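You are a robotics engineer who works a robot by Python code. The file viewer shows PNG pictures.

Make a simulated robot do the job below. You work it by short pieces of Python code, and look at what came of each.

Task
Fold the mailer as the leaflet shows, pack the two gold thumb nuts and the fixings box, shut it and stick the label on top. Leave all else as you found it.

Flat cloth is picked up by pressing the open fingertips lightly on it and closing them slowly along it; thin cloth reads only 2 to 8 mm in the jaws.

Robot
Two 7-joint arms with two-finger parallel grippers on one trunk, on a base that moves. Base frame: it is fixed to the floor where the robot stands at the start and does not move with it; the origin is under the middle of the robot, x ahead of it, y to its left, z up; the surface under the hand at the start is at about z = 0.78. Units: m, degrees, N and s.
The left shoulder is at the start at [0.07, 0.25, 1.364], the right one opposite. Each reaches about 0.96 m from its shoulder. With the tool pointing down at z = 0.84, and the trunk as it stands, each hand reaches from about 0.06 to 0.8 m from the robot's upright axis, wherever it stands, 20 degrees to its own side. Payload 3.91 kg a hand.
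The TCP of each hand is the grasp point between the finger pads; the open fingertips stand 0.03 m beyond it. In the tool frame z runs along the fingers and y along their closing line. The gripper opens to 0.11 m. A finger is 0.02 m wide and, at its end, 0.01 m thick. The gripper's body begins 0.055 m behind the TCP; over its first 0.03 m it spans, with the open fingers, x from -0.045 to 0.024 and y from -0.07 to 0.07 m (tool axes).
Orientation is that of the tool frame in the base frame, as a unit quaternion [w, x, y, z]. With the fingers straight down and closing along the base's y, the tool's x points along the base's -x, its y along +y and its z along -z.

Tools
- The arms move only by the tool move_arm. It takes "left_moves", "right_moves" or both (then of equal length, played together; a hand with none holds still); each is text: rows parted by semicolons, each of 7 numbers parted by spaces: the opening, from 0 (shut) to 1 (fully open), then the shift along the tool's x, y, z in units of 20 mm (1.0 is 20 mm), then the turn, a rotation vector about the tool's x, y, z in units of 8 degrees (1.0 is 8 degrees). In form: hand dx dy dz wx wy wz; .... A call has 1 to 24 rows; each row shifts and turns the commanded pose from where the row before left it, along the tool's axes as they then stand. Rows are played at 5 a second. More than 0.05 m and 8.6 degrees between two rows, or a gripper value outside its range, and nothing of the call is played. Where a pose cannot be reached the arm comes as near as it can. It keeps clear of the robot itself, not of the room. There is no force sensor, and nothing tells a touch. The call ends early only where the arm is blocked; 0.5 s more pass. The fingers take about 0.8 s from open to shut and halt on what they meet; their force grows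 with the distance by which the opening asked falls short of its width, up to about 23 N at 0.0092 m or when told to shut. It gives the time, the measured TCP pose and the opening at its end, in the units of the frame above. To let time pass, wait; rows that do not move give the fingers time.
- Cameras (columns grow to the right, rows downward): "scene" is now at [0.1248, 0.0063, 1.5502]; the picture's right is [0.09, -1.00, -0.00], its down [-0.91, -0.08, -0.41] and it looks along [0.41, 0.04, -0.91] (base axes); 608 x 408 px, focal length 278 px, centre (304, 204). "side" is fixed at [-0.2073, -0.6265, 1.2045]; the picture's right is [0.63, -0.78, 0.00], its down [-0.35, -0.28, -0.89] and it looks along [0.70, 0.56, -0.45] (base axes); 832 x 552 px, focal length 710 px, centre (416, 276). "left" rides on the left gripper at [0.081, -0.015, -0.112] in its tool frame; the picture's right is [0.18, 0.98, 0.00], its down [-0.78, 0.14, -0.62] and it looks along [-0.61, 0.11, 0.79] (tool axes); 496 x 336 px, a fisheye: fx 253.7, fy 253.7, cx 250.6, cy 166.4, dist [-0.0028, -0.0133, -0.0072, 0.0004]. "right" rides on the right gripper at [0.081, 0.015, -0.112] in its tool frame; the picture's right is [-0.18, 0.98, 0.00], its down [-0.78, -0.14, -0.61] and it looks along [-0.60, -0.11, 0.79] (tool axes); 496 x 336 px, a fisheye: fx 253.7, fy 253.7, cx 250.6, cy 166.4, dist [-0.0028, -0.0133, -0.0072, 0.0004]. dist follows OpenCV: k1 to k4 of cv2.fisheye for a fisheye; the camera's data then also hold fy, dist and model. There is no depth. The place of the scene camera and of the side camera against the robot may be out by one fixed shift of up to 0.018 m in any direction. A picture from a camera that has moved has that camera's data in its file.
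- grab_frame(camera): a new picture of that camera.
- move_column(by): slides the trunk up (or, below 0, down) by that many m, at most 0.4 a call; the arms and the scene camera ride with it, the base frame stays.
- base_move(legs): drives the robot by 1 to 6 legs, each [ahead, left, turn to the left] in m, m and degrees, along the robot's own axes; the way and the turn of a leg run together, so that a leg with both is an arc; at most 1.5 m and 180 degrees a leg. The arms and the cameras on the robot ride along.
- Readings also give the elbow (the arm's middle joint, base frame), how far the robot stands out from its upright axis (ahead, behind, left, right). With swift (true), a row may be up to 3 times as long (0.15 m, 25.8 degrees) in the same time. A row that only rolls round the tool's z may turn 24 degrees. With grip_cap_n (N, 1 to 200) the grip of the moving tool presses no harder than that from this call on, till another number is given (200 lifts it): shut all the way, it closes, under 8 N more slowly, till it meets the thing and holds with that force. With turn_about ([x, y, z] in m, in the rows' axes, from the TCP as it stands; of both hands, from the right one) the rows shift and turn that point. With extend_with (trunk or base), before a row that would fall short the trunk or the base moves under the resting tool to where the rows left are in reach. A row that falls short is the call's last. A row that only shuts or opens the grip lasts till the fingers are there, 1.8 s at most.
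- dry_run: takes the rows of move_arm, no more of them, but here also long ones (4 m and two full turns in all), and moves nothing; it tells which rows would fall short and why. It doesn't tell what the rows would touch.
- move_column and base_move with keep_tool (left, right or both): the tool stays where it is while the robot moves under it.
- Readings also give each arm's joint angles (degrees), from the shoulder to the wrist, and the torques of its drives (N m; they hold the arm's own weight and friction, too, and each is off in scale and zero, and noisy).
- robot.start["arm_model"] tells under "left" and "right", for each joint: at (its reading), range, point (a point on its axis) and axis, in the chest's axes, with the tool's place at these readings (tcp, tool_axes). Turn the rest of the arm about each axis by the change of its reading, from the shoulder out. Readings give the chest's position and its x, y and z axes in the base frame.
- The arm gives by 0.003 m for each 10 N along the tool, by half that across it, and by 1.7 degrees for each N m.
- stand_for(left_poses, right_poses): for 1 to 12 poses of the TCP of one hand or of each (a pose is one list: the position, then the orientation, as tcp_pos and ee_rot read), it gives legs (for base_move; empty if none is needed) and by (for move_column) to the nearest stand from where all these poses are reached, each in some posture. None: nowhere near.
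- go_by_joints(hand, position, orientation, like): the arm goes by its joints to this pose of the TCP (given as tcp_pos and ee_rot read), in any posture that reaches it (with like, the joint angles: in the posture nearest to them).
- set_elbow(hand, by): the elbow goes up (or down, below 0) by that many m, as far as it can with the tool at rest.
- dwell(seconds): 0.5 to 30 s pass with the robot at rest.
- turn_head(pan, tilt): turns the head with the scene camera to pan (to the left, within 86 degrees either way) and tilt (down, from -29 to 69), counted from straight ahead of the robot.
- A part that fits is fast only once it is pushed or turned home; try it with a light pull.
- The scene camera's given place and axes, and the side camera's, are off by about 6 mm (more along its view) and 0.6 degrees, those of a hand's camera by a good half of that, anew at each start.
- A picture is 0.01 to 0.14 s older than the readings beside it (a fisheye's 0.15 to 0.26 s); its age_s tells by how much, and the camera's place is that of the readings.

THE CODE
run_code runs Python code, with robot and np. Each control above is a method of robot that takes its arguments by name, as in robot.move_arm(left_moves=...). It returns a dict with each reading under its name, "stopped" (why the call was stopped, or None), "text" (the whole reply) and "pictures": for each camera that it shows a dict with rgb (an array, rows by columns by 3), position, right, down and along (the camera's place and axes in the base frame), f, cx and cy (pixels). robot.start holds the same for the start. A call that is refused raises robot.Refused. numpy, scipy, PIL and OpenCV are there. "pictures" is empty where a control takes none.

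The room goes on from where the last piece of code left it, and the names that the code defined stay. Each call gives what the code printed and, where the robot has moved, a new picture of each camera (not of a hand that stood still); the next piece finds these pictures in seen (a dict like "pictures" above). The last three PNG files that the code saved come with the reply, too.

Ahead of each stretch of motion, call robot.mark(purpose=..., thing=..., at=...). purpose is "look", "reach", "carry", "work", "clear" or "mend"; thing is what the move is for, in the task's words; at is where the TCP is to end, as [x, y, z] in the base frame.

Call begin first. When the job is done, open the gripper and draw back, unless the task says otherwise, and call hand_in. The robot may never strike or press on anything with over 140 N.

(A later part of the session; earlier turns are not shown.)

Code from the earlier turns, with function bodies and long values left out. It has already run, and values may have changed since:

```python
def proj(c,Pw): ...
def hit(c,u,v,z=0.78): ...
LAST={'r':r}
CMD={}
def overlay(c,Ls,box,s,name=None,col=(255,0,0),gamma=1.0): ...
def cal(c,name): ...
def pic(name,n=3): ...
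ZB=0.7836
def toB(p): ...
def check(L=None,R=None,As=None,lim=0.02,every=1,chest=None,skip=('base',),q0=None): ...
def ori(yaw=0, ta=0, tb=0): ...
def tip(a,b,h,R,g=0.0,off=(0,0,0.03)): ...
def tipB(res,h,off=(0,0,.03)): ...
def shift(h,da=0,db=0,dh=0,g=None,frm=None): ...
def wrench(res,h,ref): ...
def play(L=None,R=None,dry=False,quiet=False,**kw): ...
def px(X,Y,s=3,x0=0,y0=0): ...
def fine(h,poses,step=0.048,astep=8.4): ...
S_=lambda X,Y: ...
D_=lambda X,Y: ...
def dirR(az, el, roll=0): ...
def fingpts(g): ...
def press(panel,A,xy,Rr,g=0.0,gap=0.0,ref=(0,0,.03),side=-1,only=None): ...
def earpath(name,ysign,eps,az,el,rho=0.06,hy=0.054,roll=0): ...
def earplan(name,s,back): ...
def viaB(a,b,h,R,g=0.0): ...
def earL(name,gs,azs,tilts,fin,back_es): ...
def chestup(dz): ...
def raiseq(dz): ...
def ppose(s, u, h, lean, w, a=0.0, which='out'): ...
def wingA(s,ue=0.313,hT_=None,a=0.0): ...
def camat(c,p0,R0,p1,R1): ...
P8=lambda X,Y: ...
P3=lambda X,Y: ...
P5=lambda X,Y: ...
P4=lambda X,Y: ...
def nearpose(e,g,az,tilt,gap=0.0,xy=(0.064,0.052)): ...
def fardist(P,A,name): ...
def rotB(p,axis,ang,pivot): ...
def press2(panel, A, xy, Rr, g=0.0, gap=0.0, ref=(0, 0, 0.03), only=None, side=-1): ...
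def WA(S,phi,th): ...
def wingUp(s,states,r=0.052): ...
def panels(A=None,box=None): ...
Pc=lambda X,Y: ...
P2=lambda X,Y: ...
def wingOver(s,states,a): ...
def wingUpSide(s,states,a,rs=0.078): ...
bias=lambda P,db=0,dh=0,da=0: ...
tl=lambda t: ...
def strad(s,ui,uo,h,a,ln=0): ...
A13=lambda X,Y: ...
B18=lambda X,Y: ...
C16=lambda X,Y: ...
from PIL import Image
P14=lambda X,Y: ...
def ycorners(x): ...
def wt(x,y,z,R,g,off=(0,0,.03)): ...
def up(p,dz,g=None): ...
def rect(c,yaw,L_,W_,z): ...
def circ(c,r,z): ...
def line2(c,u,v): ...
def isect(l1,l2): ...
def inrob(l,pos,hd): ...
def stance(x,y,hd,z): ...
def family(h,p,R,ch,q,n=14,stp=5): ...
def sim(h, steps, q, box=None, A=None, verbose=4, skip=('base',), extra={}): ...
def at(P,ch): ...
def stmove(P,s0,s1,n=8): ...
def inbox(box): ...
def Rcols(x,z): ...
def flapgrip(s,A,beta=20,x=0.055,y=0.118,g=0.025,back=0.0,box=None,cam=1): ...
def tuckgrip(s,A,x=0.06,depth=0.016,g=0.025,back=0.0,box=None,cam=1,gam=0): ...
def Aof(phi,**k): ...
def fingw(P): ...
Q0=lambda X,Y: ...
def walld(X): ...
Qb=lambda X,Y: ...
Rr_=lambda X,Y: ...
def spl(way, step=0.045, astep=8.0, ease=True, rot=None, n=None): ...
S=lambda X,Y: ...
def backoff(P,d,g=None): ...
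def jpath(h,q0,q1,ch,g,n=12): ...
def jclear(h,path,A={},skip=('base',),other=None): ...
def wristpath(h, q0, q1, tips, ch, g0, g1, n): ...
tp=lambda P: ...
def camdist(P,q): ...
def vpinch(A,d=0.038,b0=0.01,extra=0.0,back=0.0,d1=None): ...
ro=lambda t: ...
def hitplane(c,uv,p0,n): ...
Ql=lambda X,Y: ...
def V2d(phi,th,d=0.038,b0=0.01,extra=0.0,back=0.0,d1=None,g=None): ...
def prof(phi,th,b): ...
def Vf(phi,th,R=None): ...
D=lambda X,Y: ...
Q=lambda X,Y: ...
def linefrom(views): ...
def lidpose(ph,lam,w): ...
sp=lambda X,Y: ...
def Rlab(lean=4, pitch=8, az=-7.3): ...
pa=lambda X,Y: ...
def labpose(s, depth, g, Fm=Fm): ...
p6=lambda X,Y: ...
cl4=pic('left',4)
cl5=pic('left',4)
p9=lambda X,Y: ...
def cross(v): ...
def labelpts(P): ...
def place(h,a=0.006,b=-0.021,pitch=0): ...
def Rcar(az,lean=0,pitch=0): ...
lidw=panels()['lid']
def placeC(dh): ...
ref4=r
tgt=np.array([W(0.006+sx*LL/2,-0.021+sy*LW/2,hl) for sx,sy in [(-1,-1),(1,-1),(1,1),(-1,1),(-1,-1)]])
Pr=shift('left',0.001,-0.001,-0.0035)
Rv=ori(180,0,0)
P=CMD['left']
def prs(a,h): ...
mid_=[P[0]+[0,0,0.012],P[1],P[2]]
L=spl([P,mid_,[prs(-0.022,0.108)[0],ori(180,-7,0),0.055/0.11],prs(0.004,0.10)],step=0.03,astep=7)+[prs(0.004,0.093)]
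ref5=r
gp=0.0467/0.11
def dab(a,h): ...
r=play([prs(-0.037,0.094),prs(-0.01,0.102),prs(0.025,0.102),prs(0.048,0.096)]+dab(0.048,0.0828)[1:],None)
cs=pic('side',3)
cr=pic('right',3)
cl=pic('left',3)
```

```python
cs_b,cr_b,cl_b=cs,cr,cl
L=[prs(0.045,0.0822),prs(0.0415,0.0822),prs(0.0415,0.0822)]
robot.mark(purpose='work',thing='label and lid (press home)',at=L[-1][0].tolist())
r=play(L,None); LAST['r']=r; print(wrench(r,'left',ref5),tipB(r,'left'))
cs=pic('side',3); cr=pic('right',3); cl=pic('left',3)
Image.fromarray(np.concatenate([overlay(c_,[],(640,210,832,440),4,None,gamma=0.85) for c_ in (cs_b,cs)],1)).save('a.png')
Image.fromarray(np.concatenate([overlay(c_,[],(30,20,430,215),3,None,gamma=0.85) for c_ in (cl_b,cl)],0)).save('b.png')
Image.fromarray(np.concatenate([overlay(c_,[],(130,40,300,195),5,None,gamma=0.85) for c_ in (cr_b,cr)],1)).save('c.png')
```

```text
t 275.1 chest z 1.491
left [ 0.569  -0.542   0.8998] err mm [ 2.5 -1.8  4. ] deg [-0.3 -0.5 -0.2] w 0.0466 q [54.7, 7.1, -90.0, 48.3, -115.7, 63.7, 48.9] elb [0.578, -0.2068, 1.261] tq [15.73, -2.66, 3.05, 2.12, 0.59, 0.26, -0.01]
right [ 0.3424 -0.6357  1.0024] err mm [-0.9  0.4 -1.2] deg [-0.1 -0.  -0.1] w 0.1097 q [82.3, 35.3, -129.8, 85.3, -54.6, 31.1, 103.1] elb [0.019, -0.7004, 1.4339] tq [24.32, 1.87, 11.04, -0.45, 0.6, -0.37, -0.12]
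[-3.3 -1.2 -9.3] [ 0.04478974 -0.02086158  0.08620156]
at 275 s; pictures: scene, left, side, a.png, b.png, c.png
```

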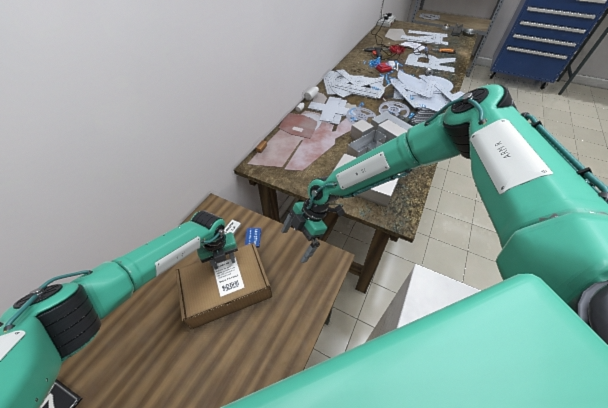

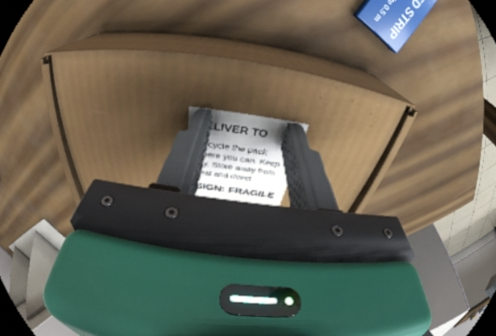

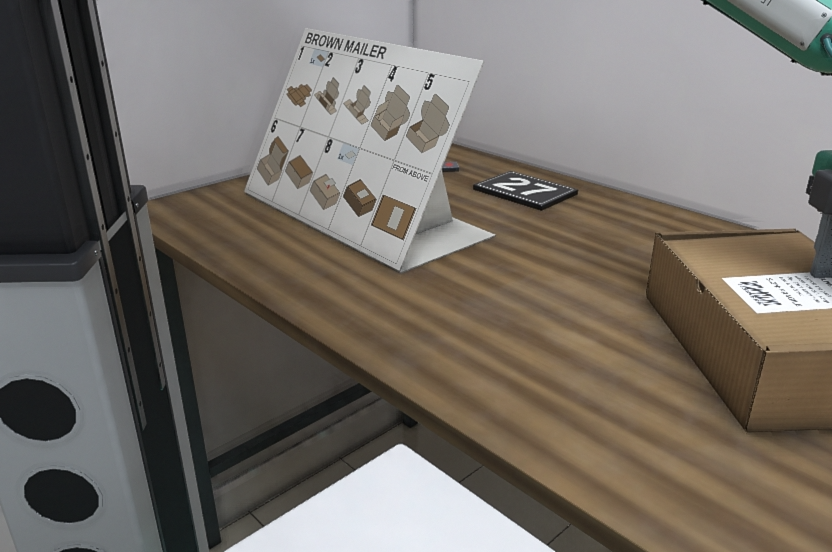

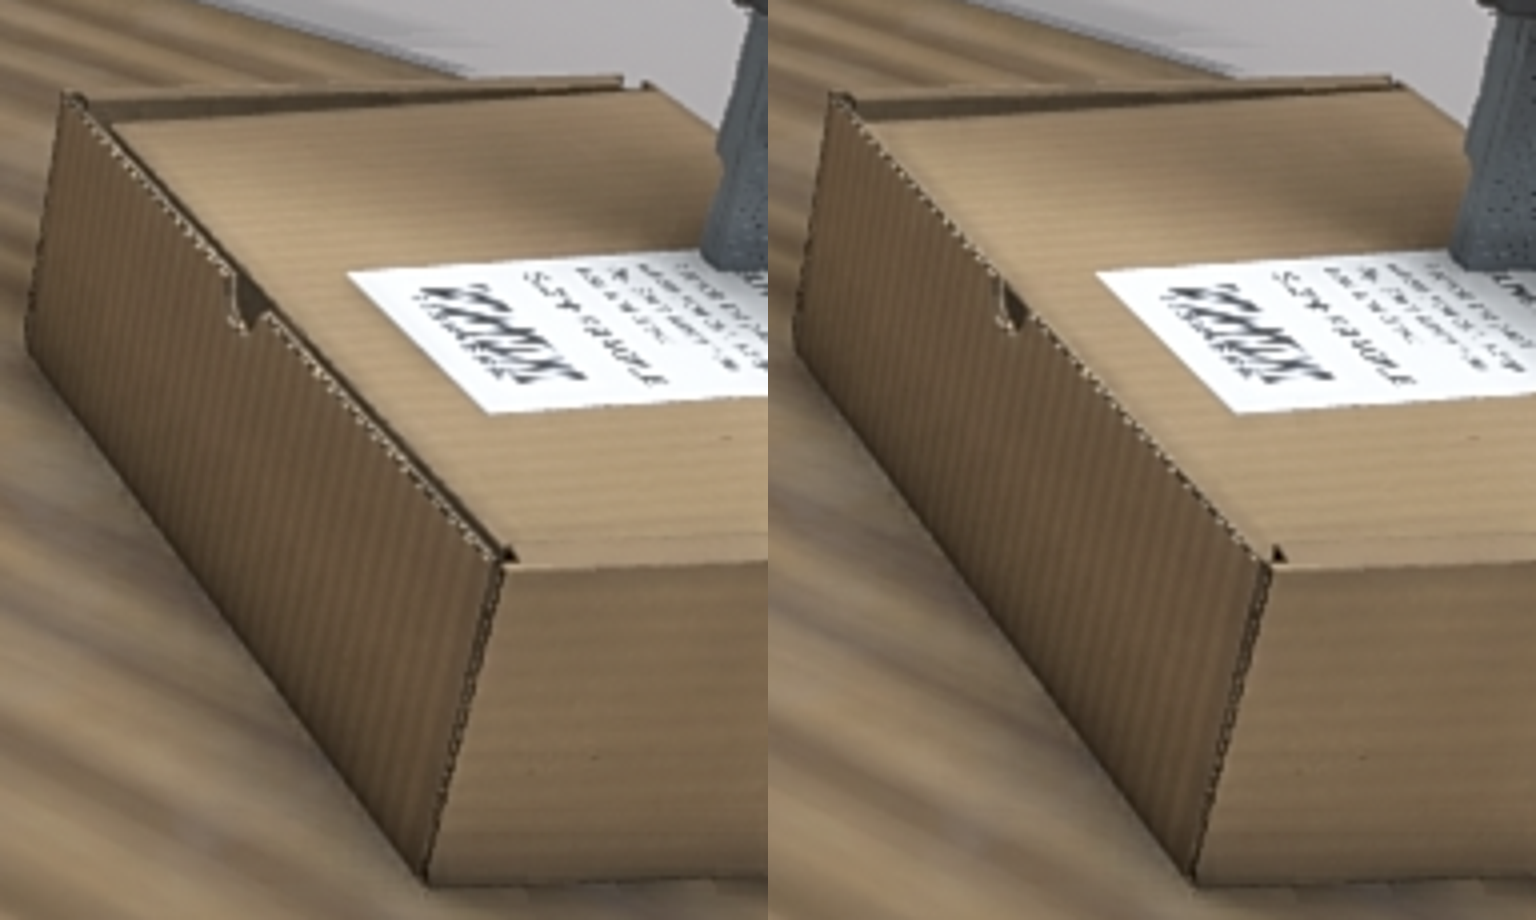

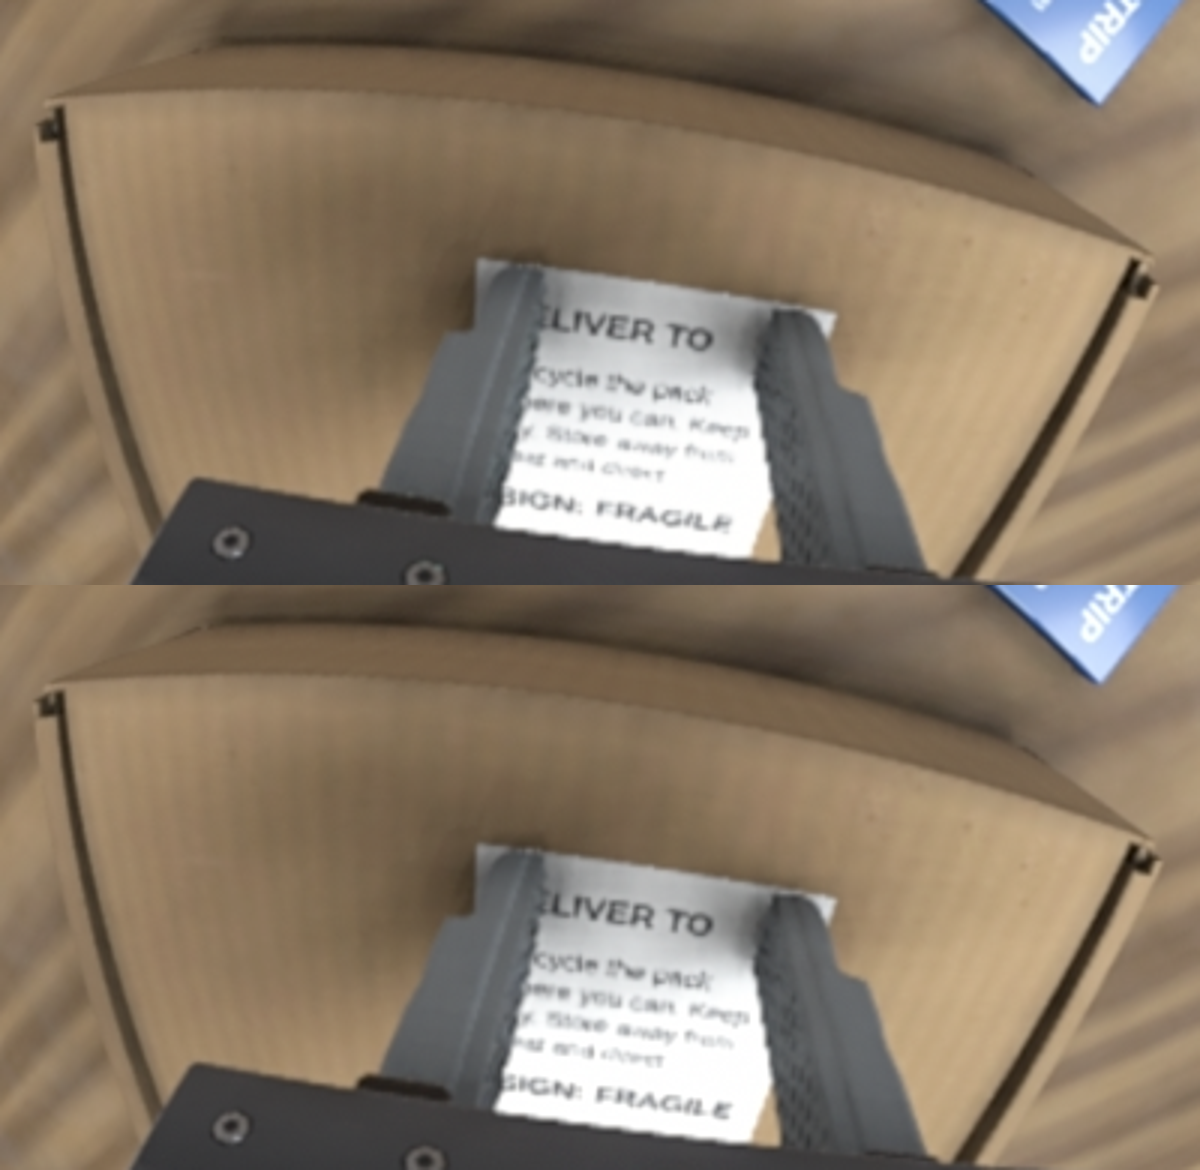

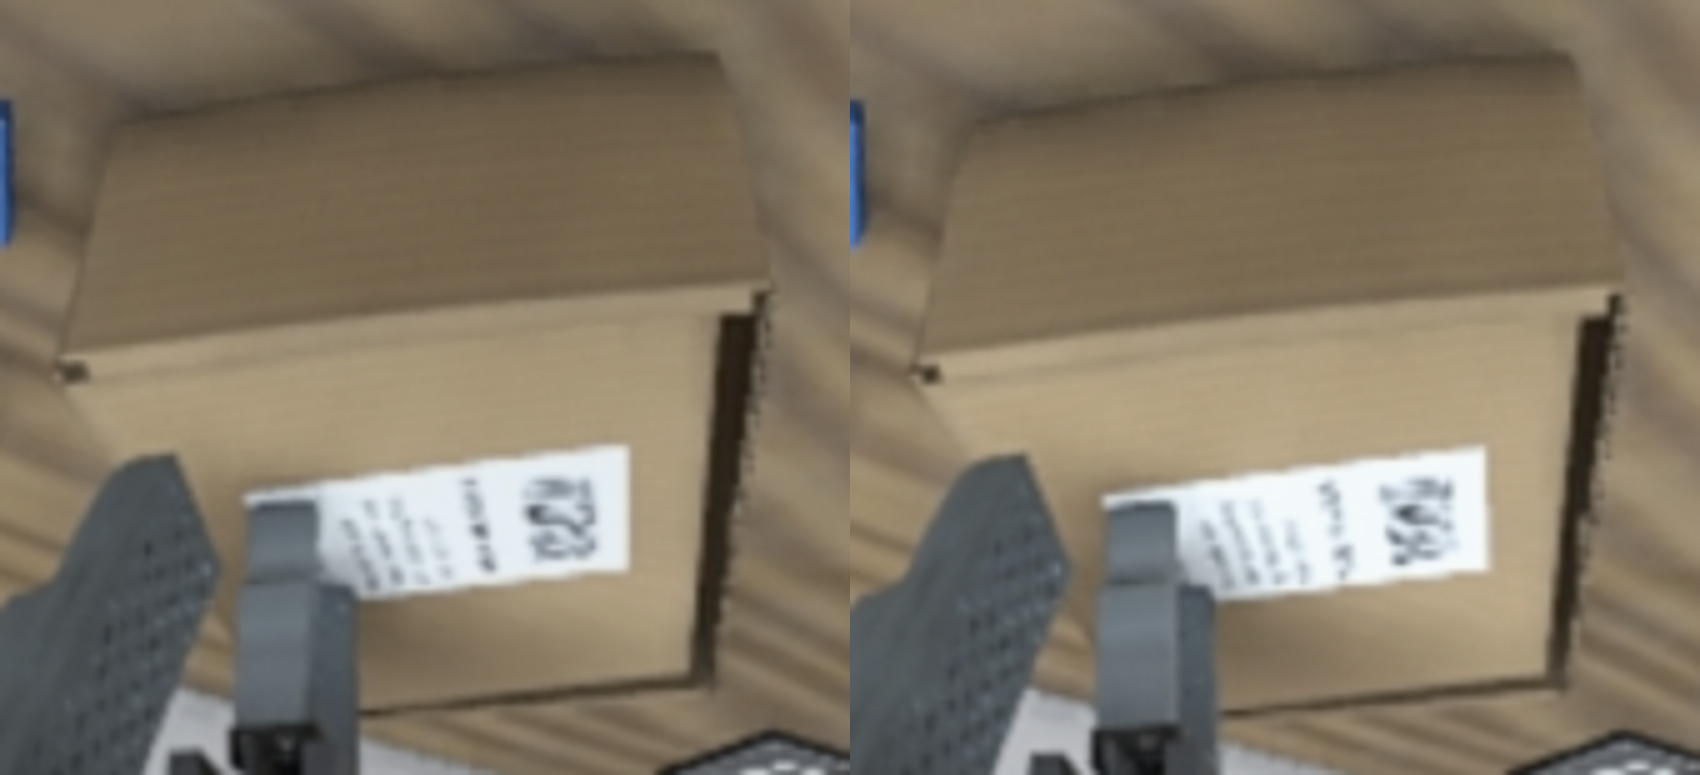

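```python
P=CMD['left']
Pend=tip(-0.10,0.02,0.24,Rv,1.0)
L=[prs(0.0415,0.094)]+spl([prs(0.0415,0.094),tip(0.03,-0.02,0.135,Rv,0.6),Pend])
check(L,None,lim=0.03,skip=('base','lid','tuck','dL','dR'))
robot.mark(purpose='clear',thing='mailer',at=Pend[0].tolist())
r=play(L,None); LAST['r']=r
r=robot.dwell(seconds=2); LAST['r']=r
cs=pic('side',4); cr=pic('right',4); cl=pic('left',4); cc=pic('scene',4)
overlay(cs,[],(640,190,832,440),5,'a.png',gamma=0.85)
overlay(cl,[],(0,0,496,336),3,'b.png',gamma=0.85)
overlay(cr,[],(50,30,350,210),5,'c.png',gamma=0.85);
```

```text
left q [  60.   30.  -90.  102. -119.   81.   76.] elbow [ 0.685 -0.094  1.314]
right q [  82.   35. -129.   84.  -54.   32.  102.] elbow [ 0.021 -0.704  1.43 ]
clear
t 277.1 chest z 1.4906
left [ 0.4996 -0.4089  1.0543] err mm [-1.2 -0.7  0.7] deg [-0.2 -0.4  0.2] w 0.11 q [60.7, 30.3, -91.5, 103.1, -119.2, 80.5, 77.6] elb [0.6881, -0.0943, 1.3166] tq [20.4, 1.16, 9.03, 3.5, 0.07, 0.04, -0.01]
right [ 0.3429 -0.6355  1.003 ] err mm [-0.4  0.6 -0.6] deg [-0.1 -0.  -0.2] w 0.1097 q [82.4, 35.3, -129.8, 85.3, -54.6, 31.2, 103.1] elb [0.0176, -0.7013, 1.4334] tq [23.15, 0.77, 10.61, -0.27, 0.69, -0.21, -0.12]
at 279 s; pictures: scene, left, side, a.png, b.png, c.png
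```

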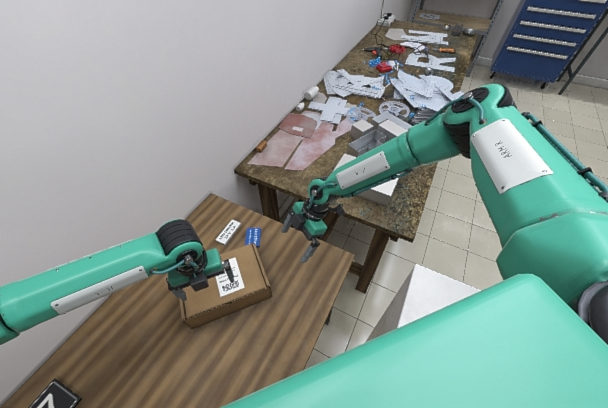

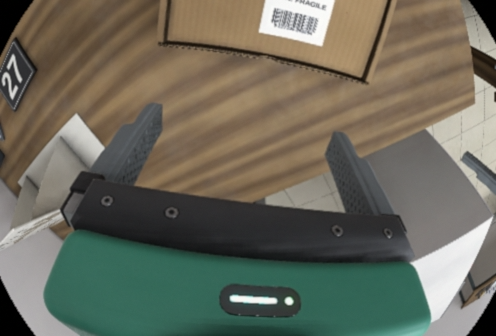

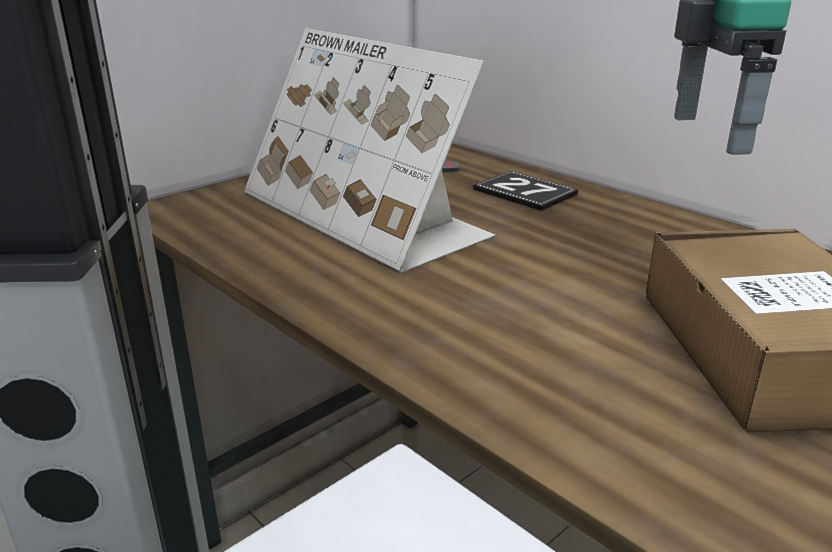

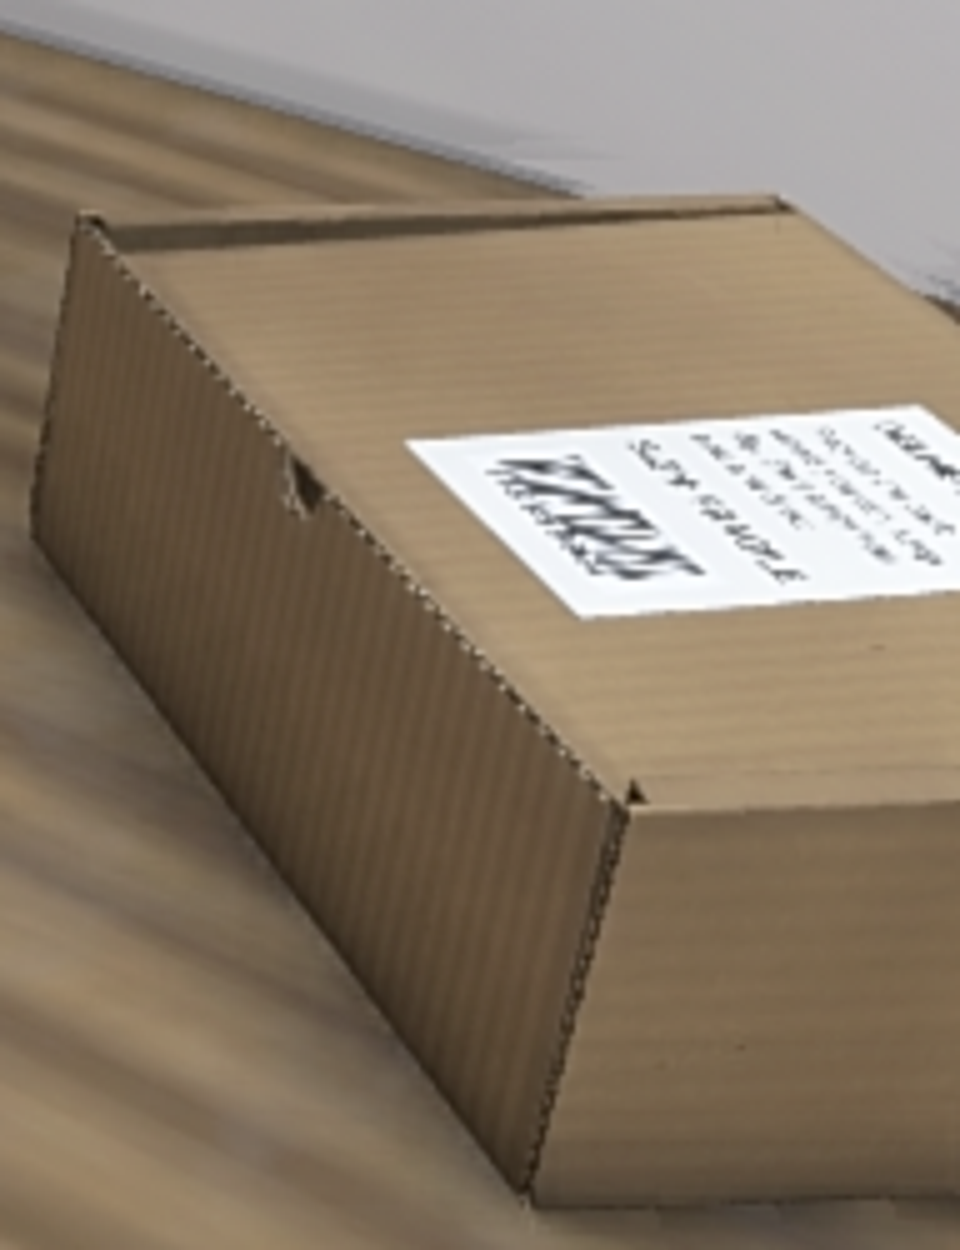

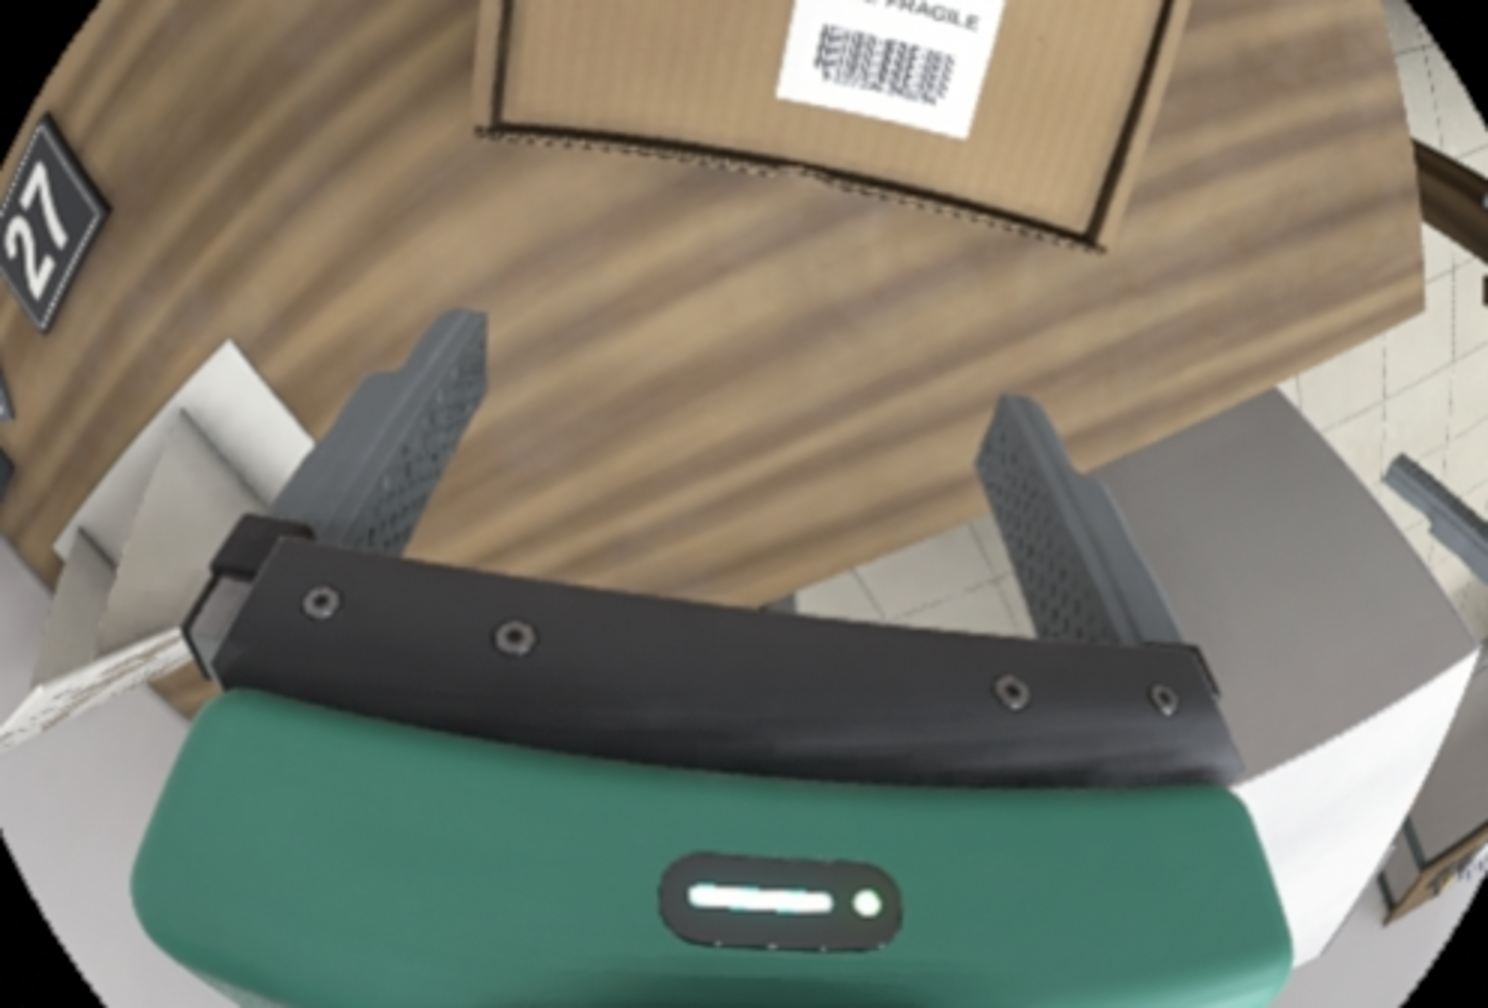

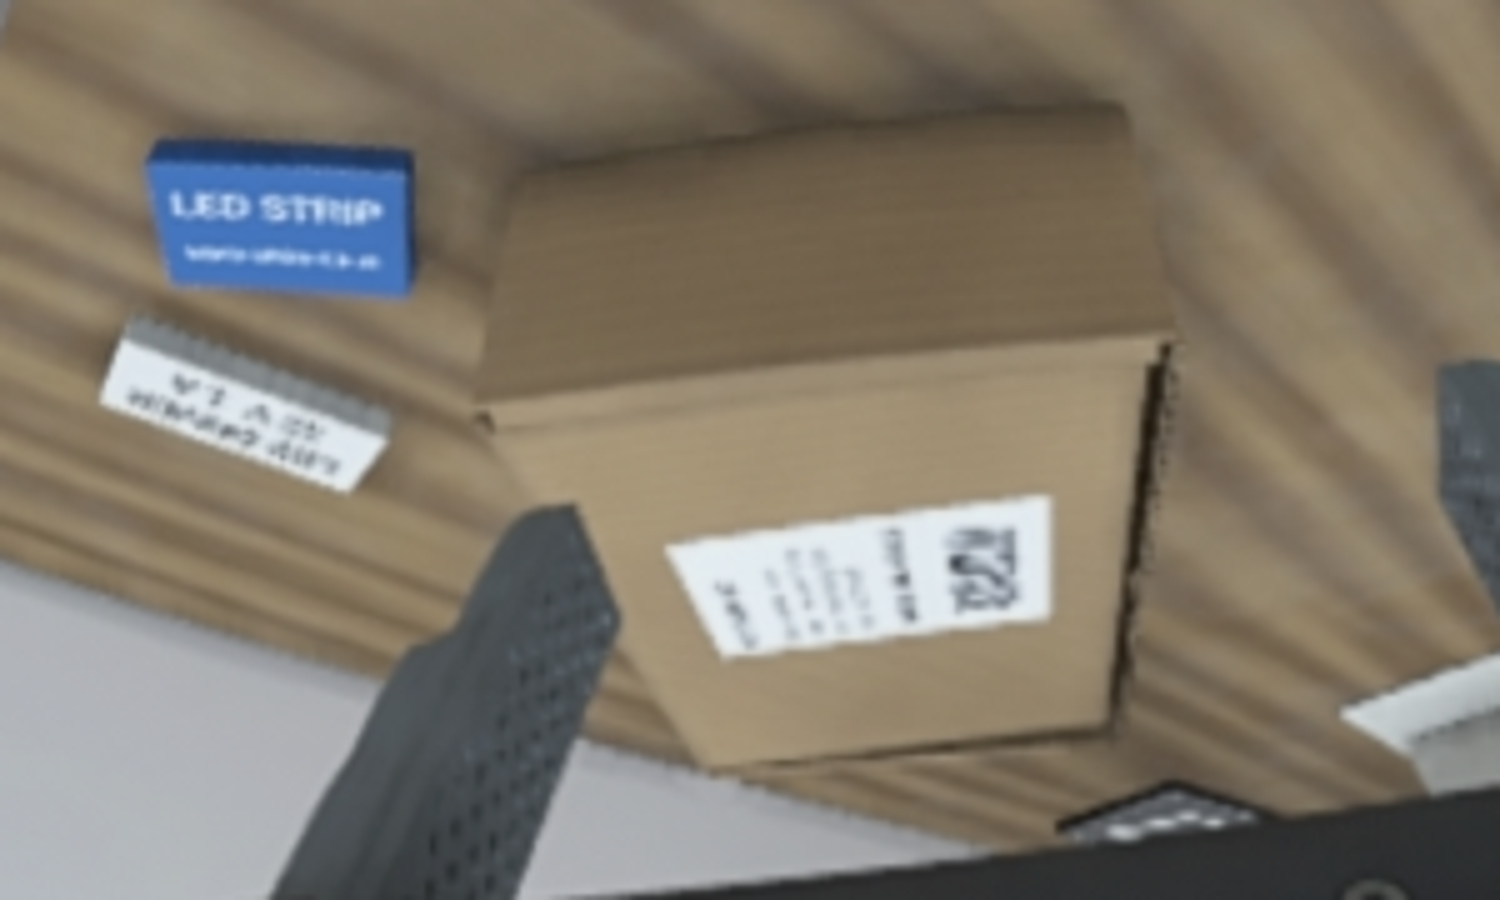

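```python
z0=ZB+0.0835
A_,B_=hit(cl,*px(777,96),z0),hit(cl,*px(967,140),z0); C_,D_=hit(cl,*px(476,131),ZB+0.087),hit(cl,*px(1105,250),ZB+0.087)
print('label front corners',toB(A_).round(4),toB(B_).round(4),'front wall ends',toB(C_).round(4),toB(D_).round(4))
u=(C_-D_)/np.linalg.norm(C_-D_); v=np.array([u[1],-u[0],0]); m_=(C_+D_)/2
print('label centre: from front wall',((A_+B_)/2-m_)@v+0.057,'left of middle',((A_+B_)/2-m_)@u,'angle',np.degrees(np.arctan2((A_-B_)@v,(A_-B_)@u)))
p5=lambda X,Y:px(X,Y,5,50,30)
blue=np.array([hit(cr,*p5(*uv),0.797) for uv in [(147,163),(412,173),(408,296),(171,284),(147,163)]])
white=np.array([hit(cr,*p5(*uv),0.80) for uv in [(124,338),(388,440),(350,492),(100,402),(124,338)]])
print('blue',blue[:4].mean(0).round(3),'white',white[:4].mean(0).round(3))
st=robot.start['pictures']; s0=cal(st['scene'],'scene'); sd0=st['side']
uv=proj(s0,np.r_[blue,white]); x0,y0=(uv.min(0)-25).astype(int); x1,y1=(uv.max(0)+25).astype(int)
overlay(s0,[blue,white],(max(x0,0),max(y0,0),min(x1,608),min(y1,408)),8,'a.png')
Image.fromarray(np.concatenate([overlay(c_,[],(230,15,600,285),2,None) for c_ in (sd0,cs)],1)).save('b.png')
print('dispenser corner before/after peel',hit(cl4,*px(683,350,3,130,0),0.855).round(4),hit(cl5,*px(1512-810,232,3,130,0),0.855).round(4))
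```

```text
label front corners [-0.061   0.0157  0.0835] [-0.0611 -0.0604  0.0835] front wall ends [-0.0888  0.1303  0.087 ] [-0.089  -0.1332  0.087 ]
label centre: from front wall 0.0848723708255217 left of middle -0.02086750018679218 angle 0.09544690428970466
blue [ 0.56  -0.712  0.797] white [ 0.659 -0.701  0.8  ]
dispenser corner before/after peel [0.7803 0.2688 0.855 ] [0.7777 0.2702 0.855 ]
at 279 s; pictures: a.png, b.png
```

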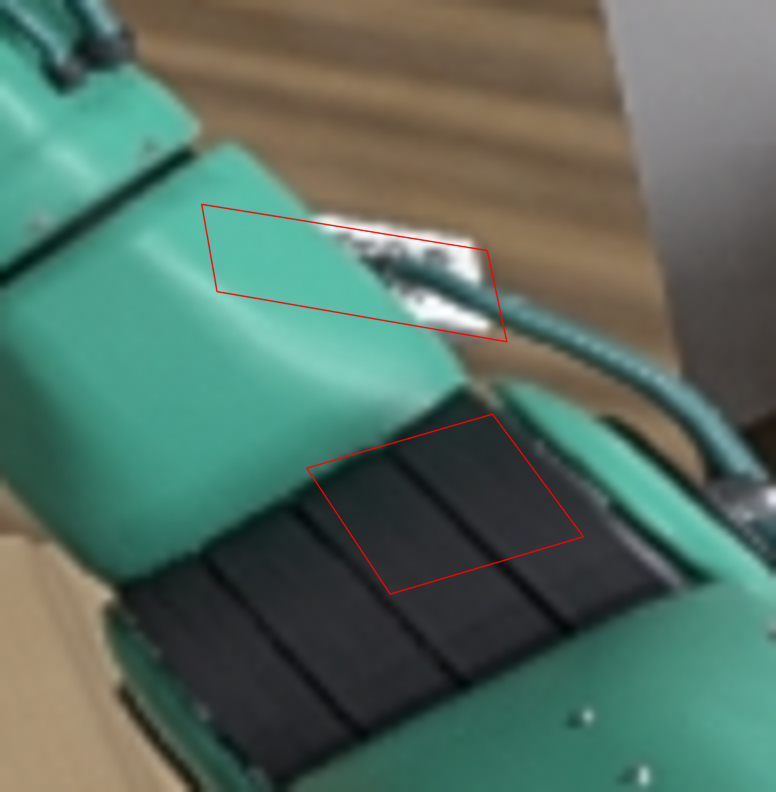

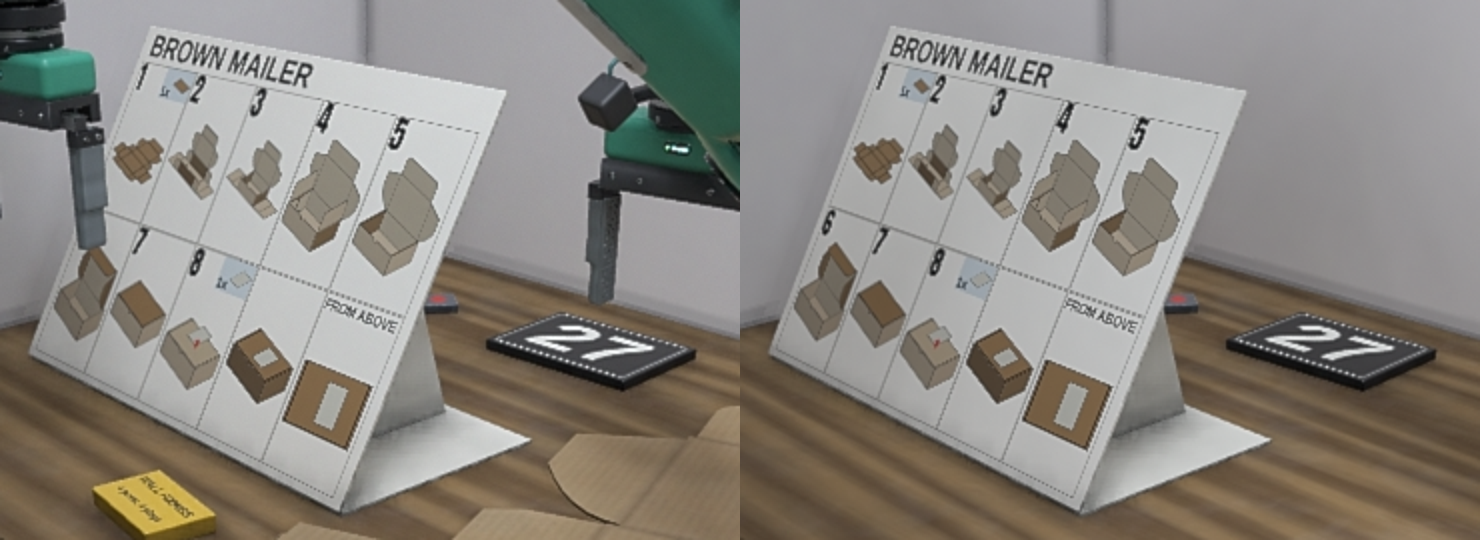

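```python
ims=[]
for k in ['S1','S3']:
    c_=globals()[k]; uv=proj(c_,np.r_[blue,white]).mean(0).astype(int)
    ims.append(overlay(c_,[blue,white],(uv[0]-45,uv[1]-45,uv[0]+45,uv[1]+45),8,None))
Image.fromarray(np.concatenate(ims,1)).save('a.png')
```

```text
at 279 s; pictures: a.png
```

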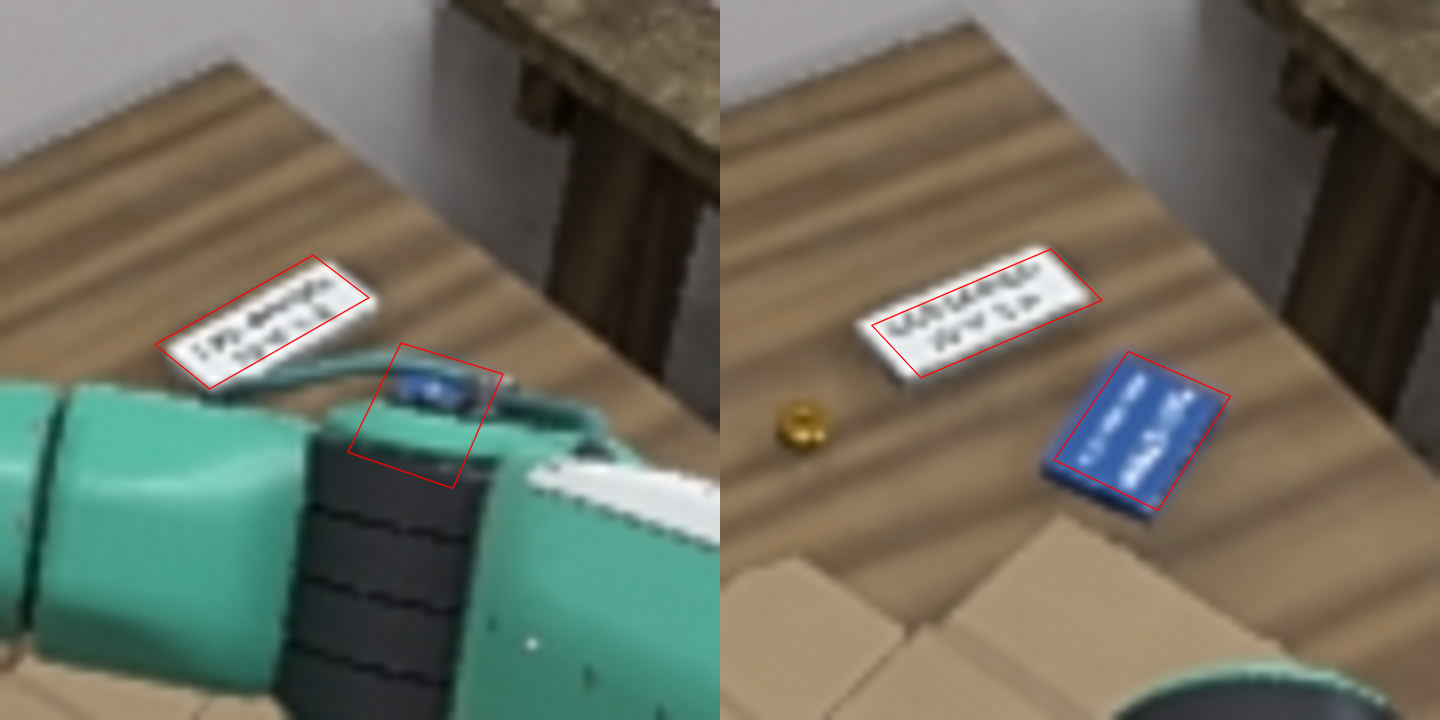

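Request:
hand_in()

```text
Handed in.
```

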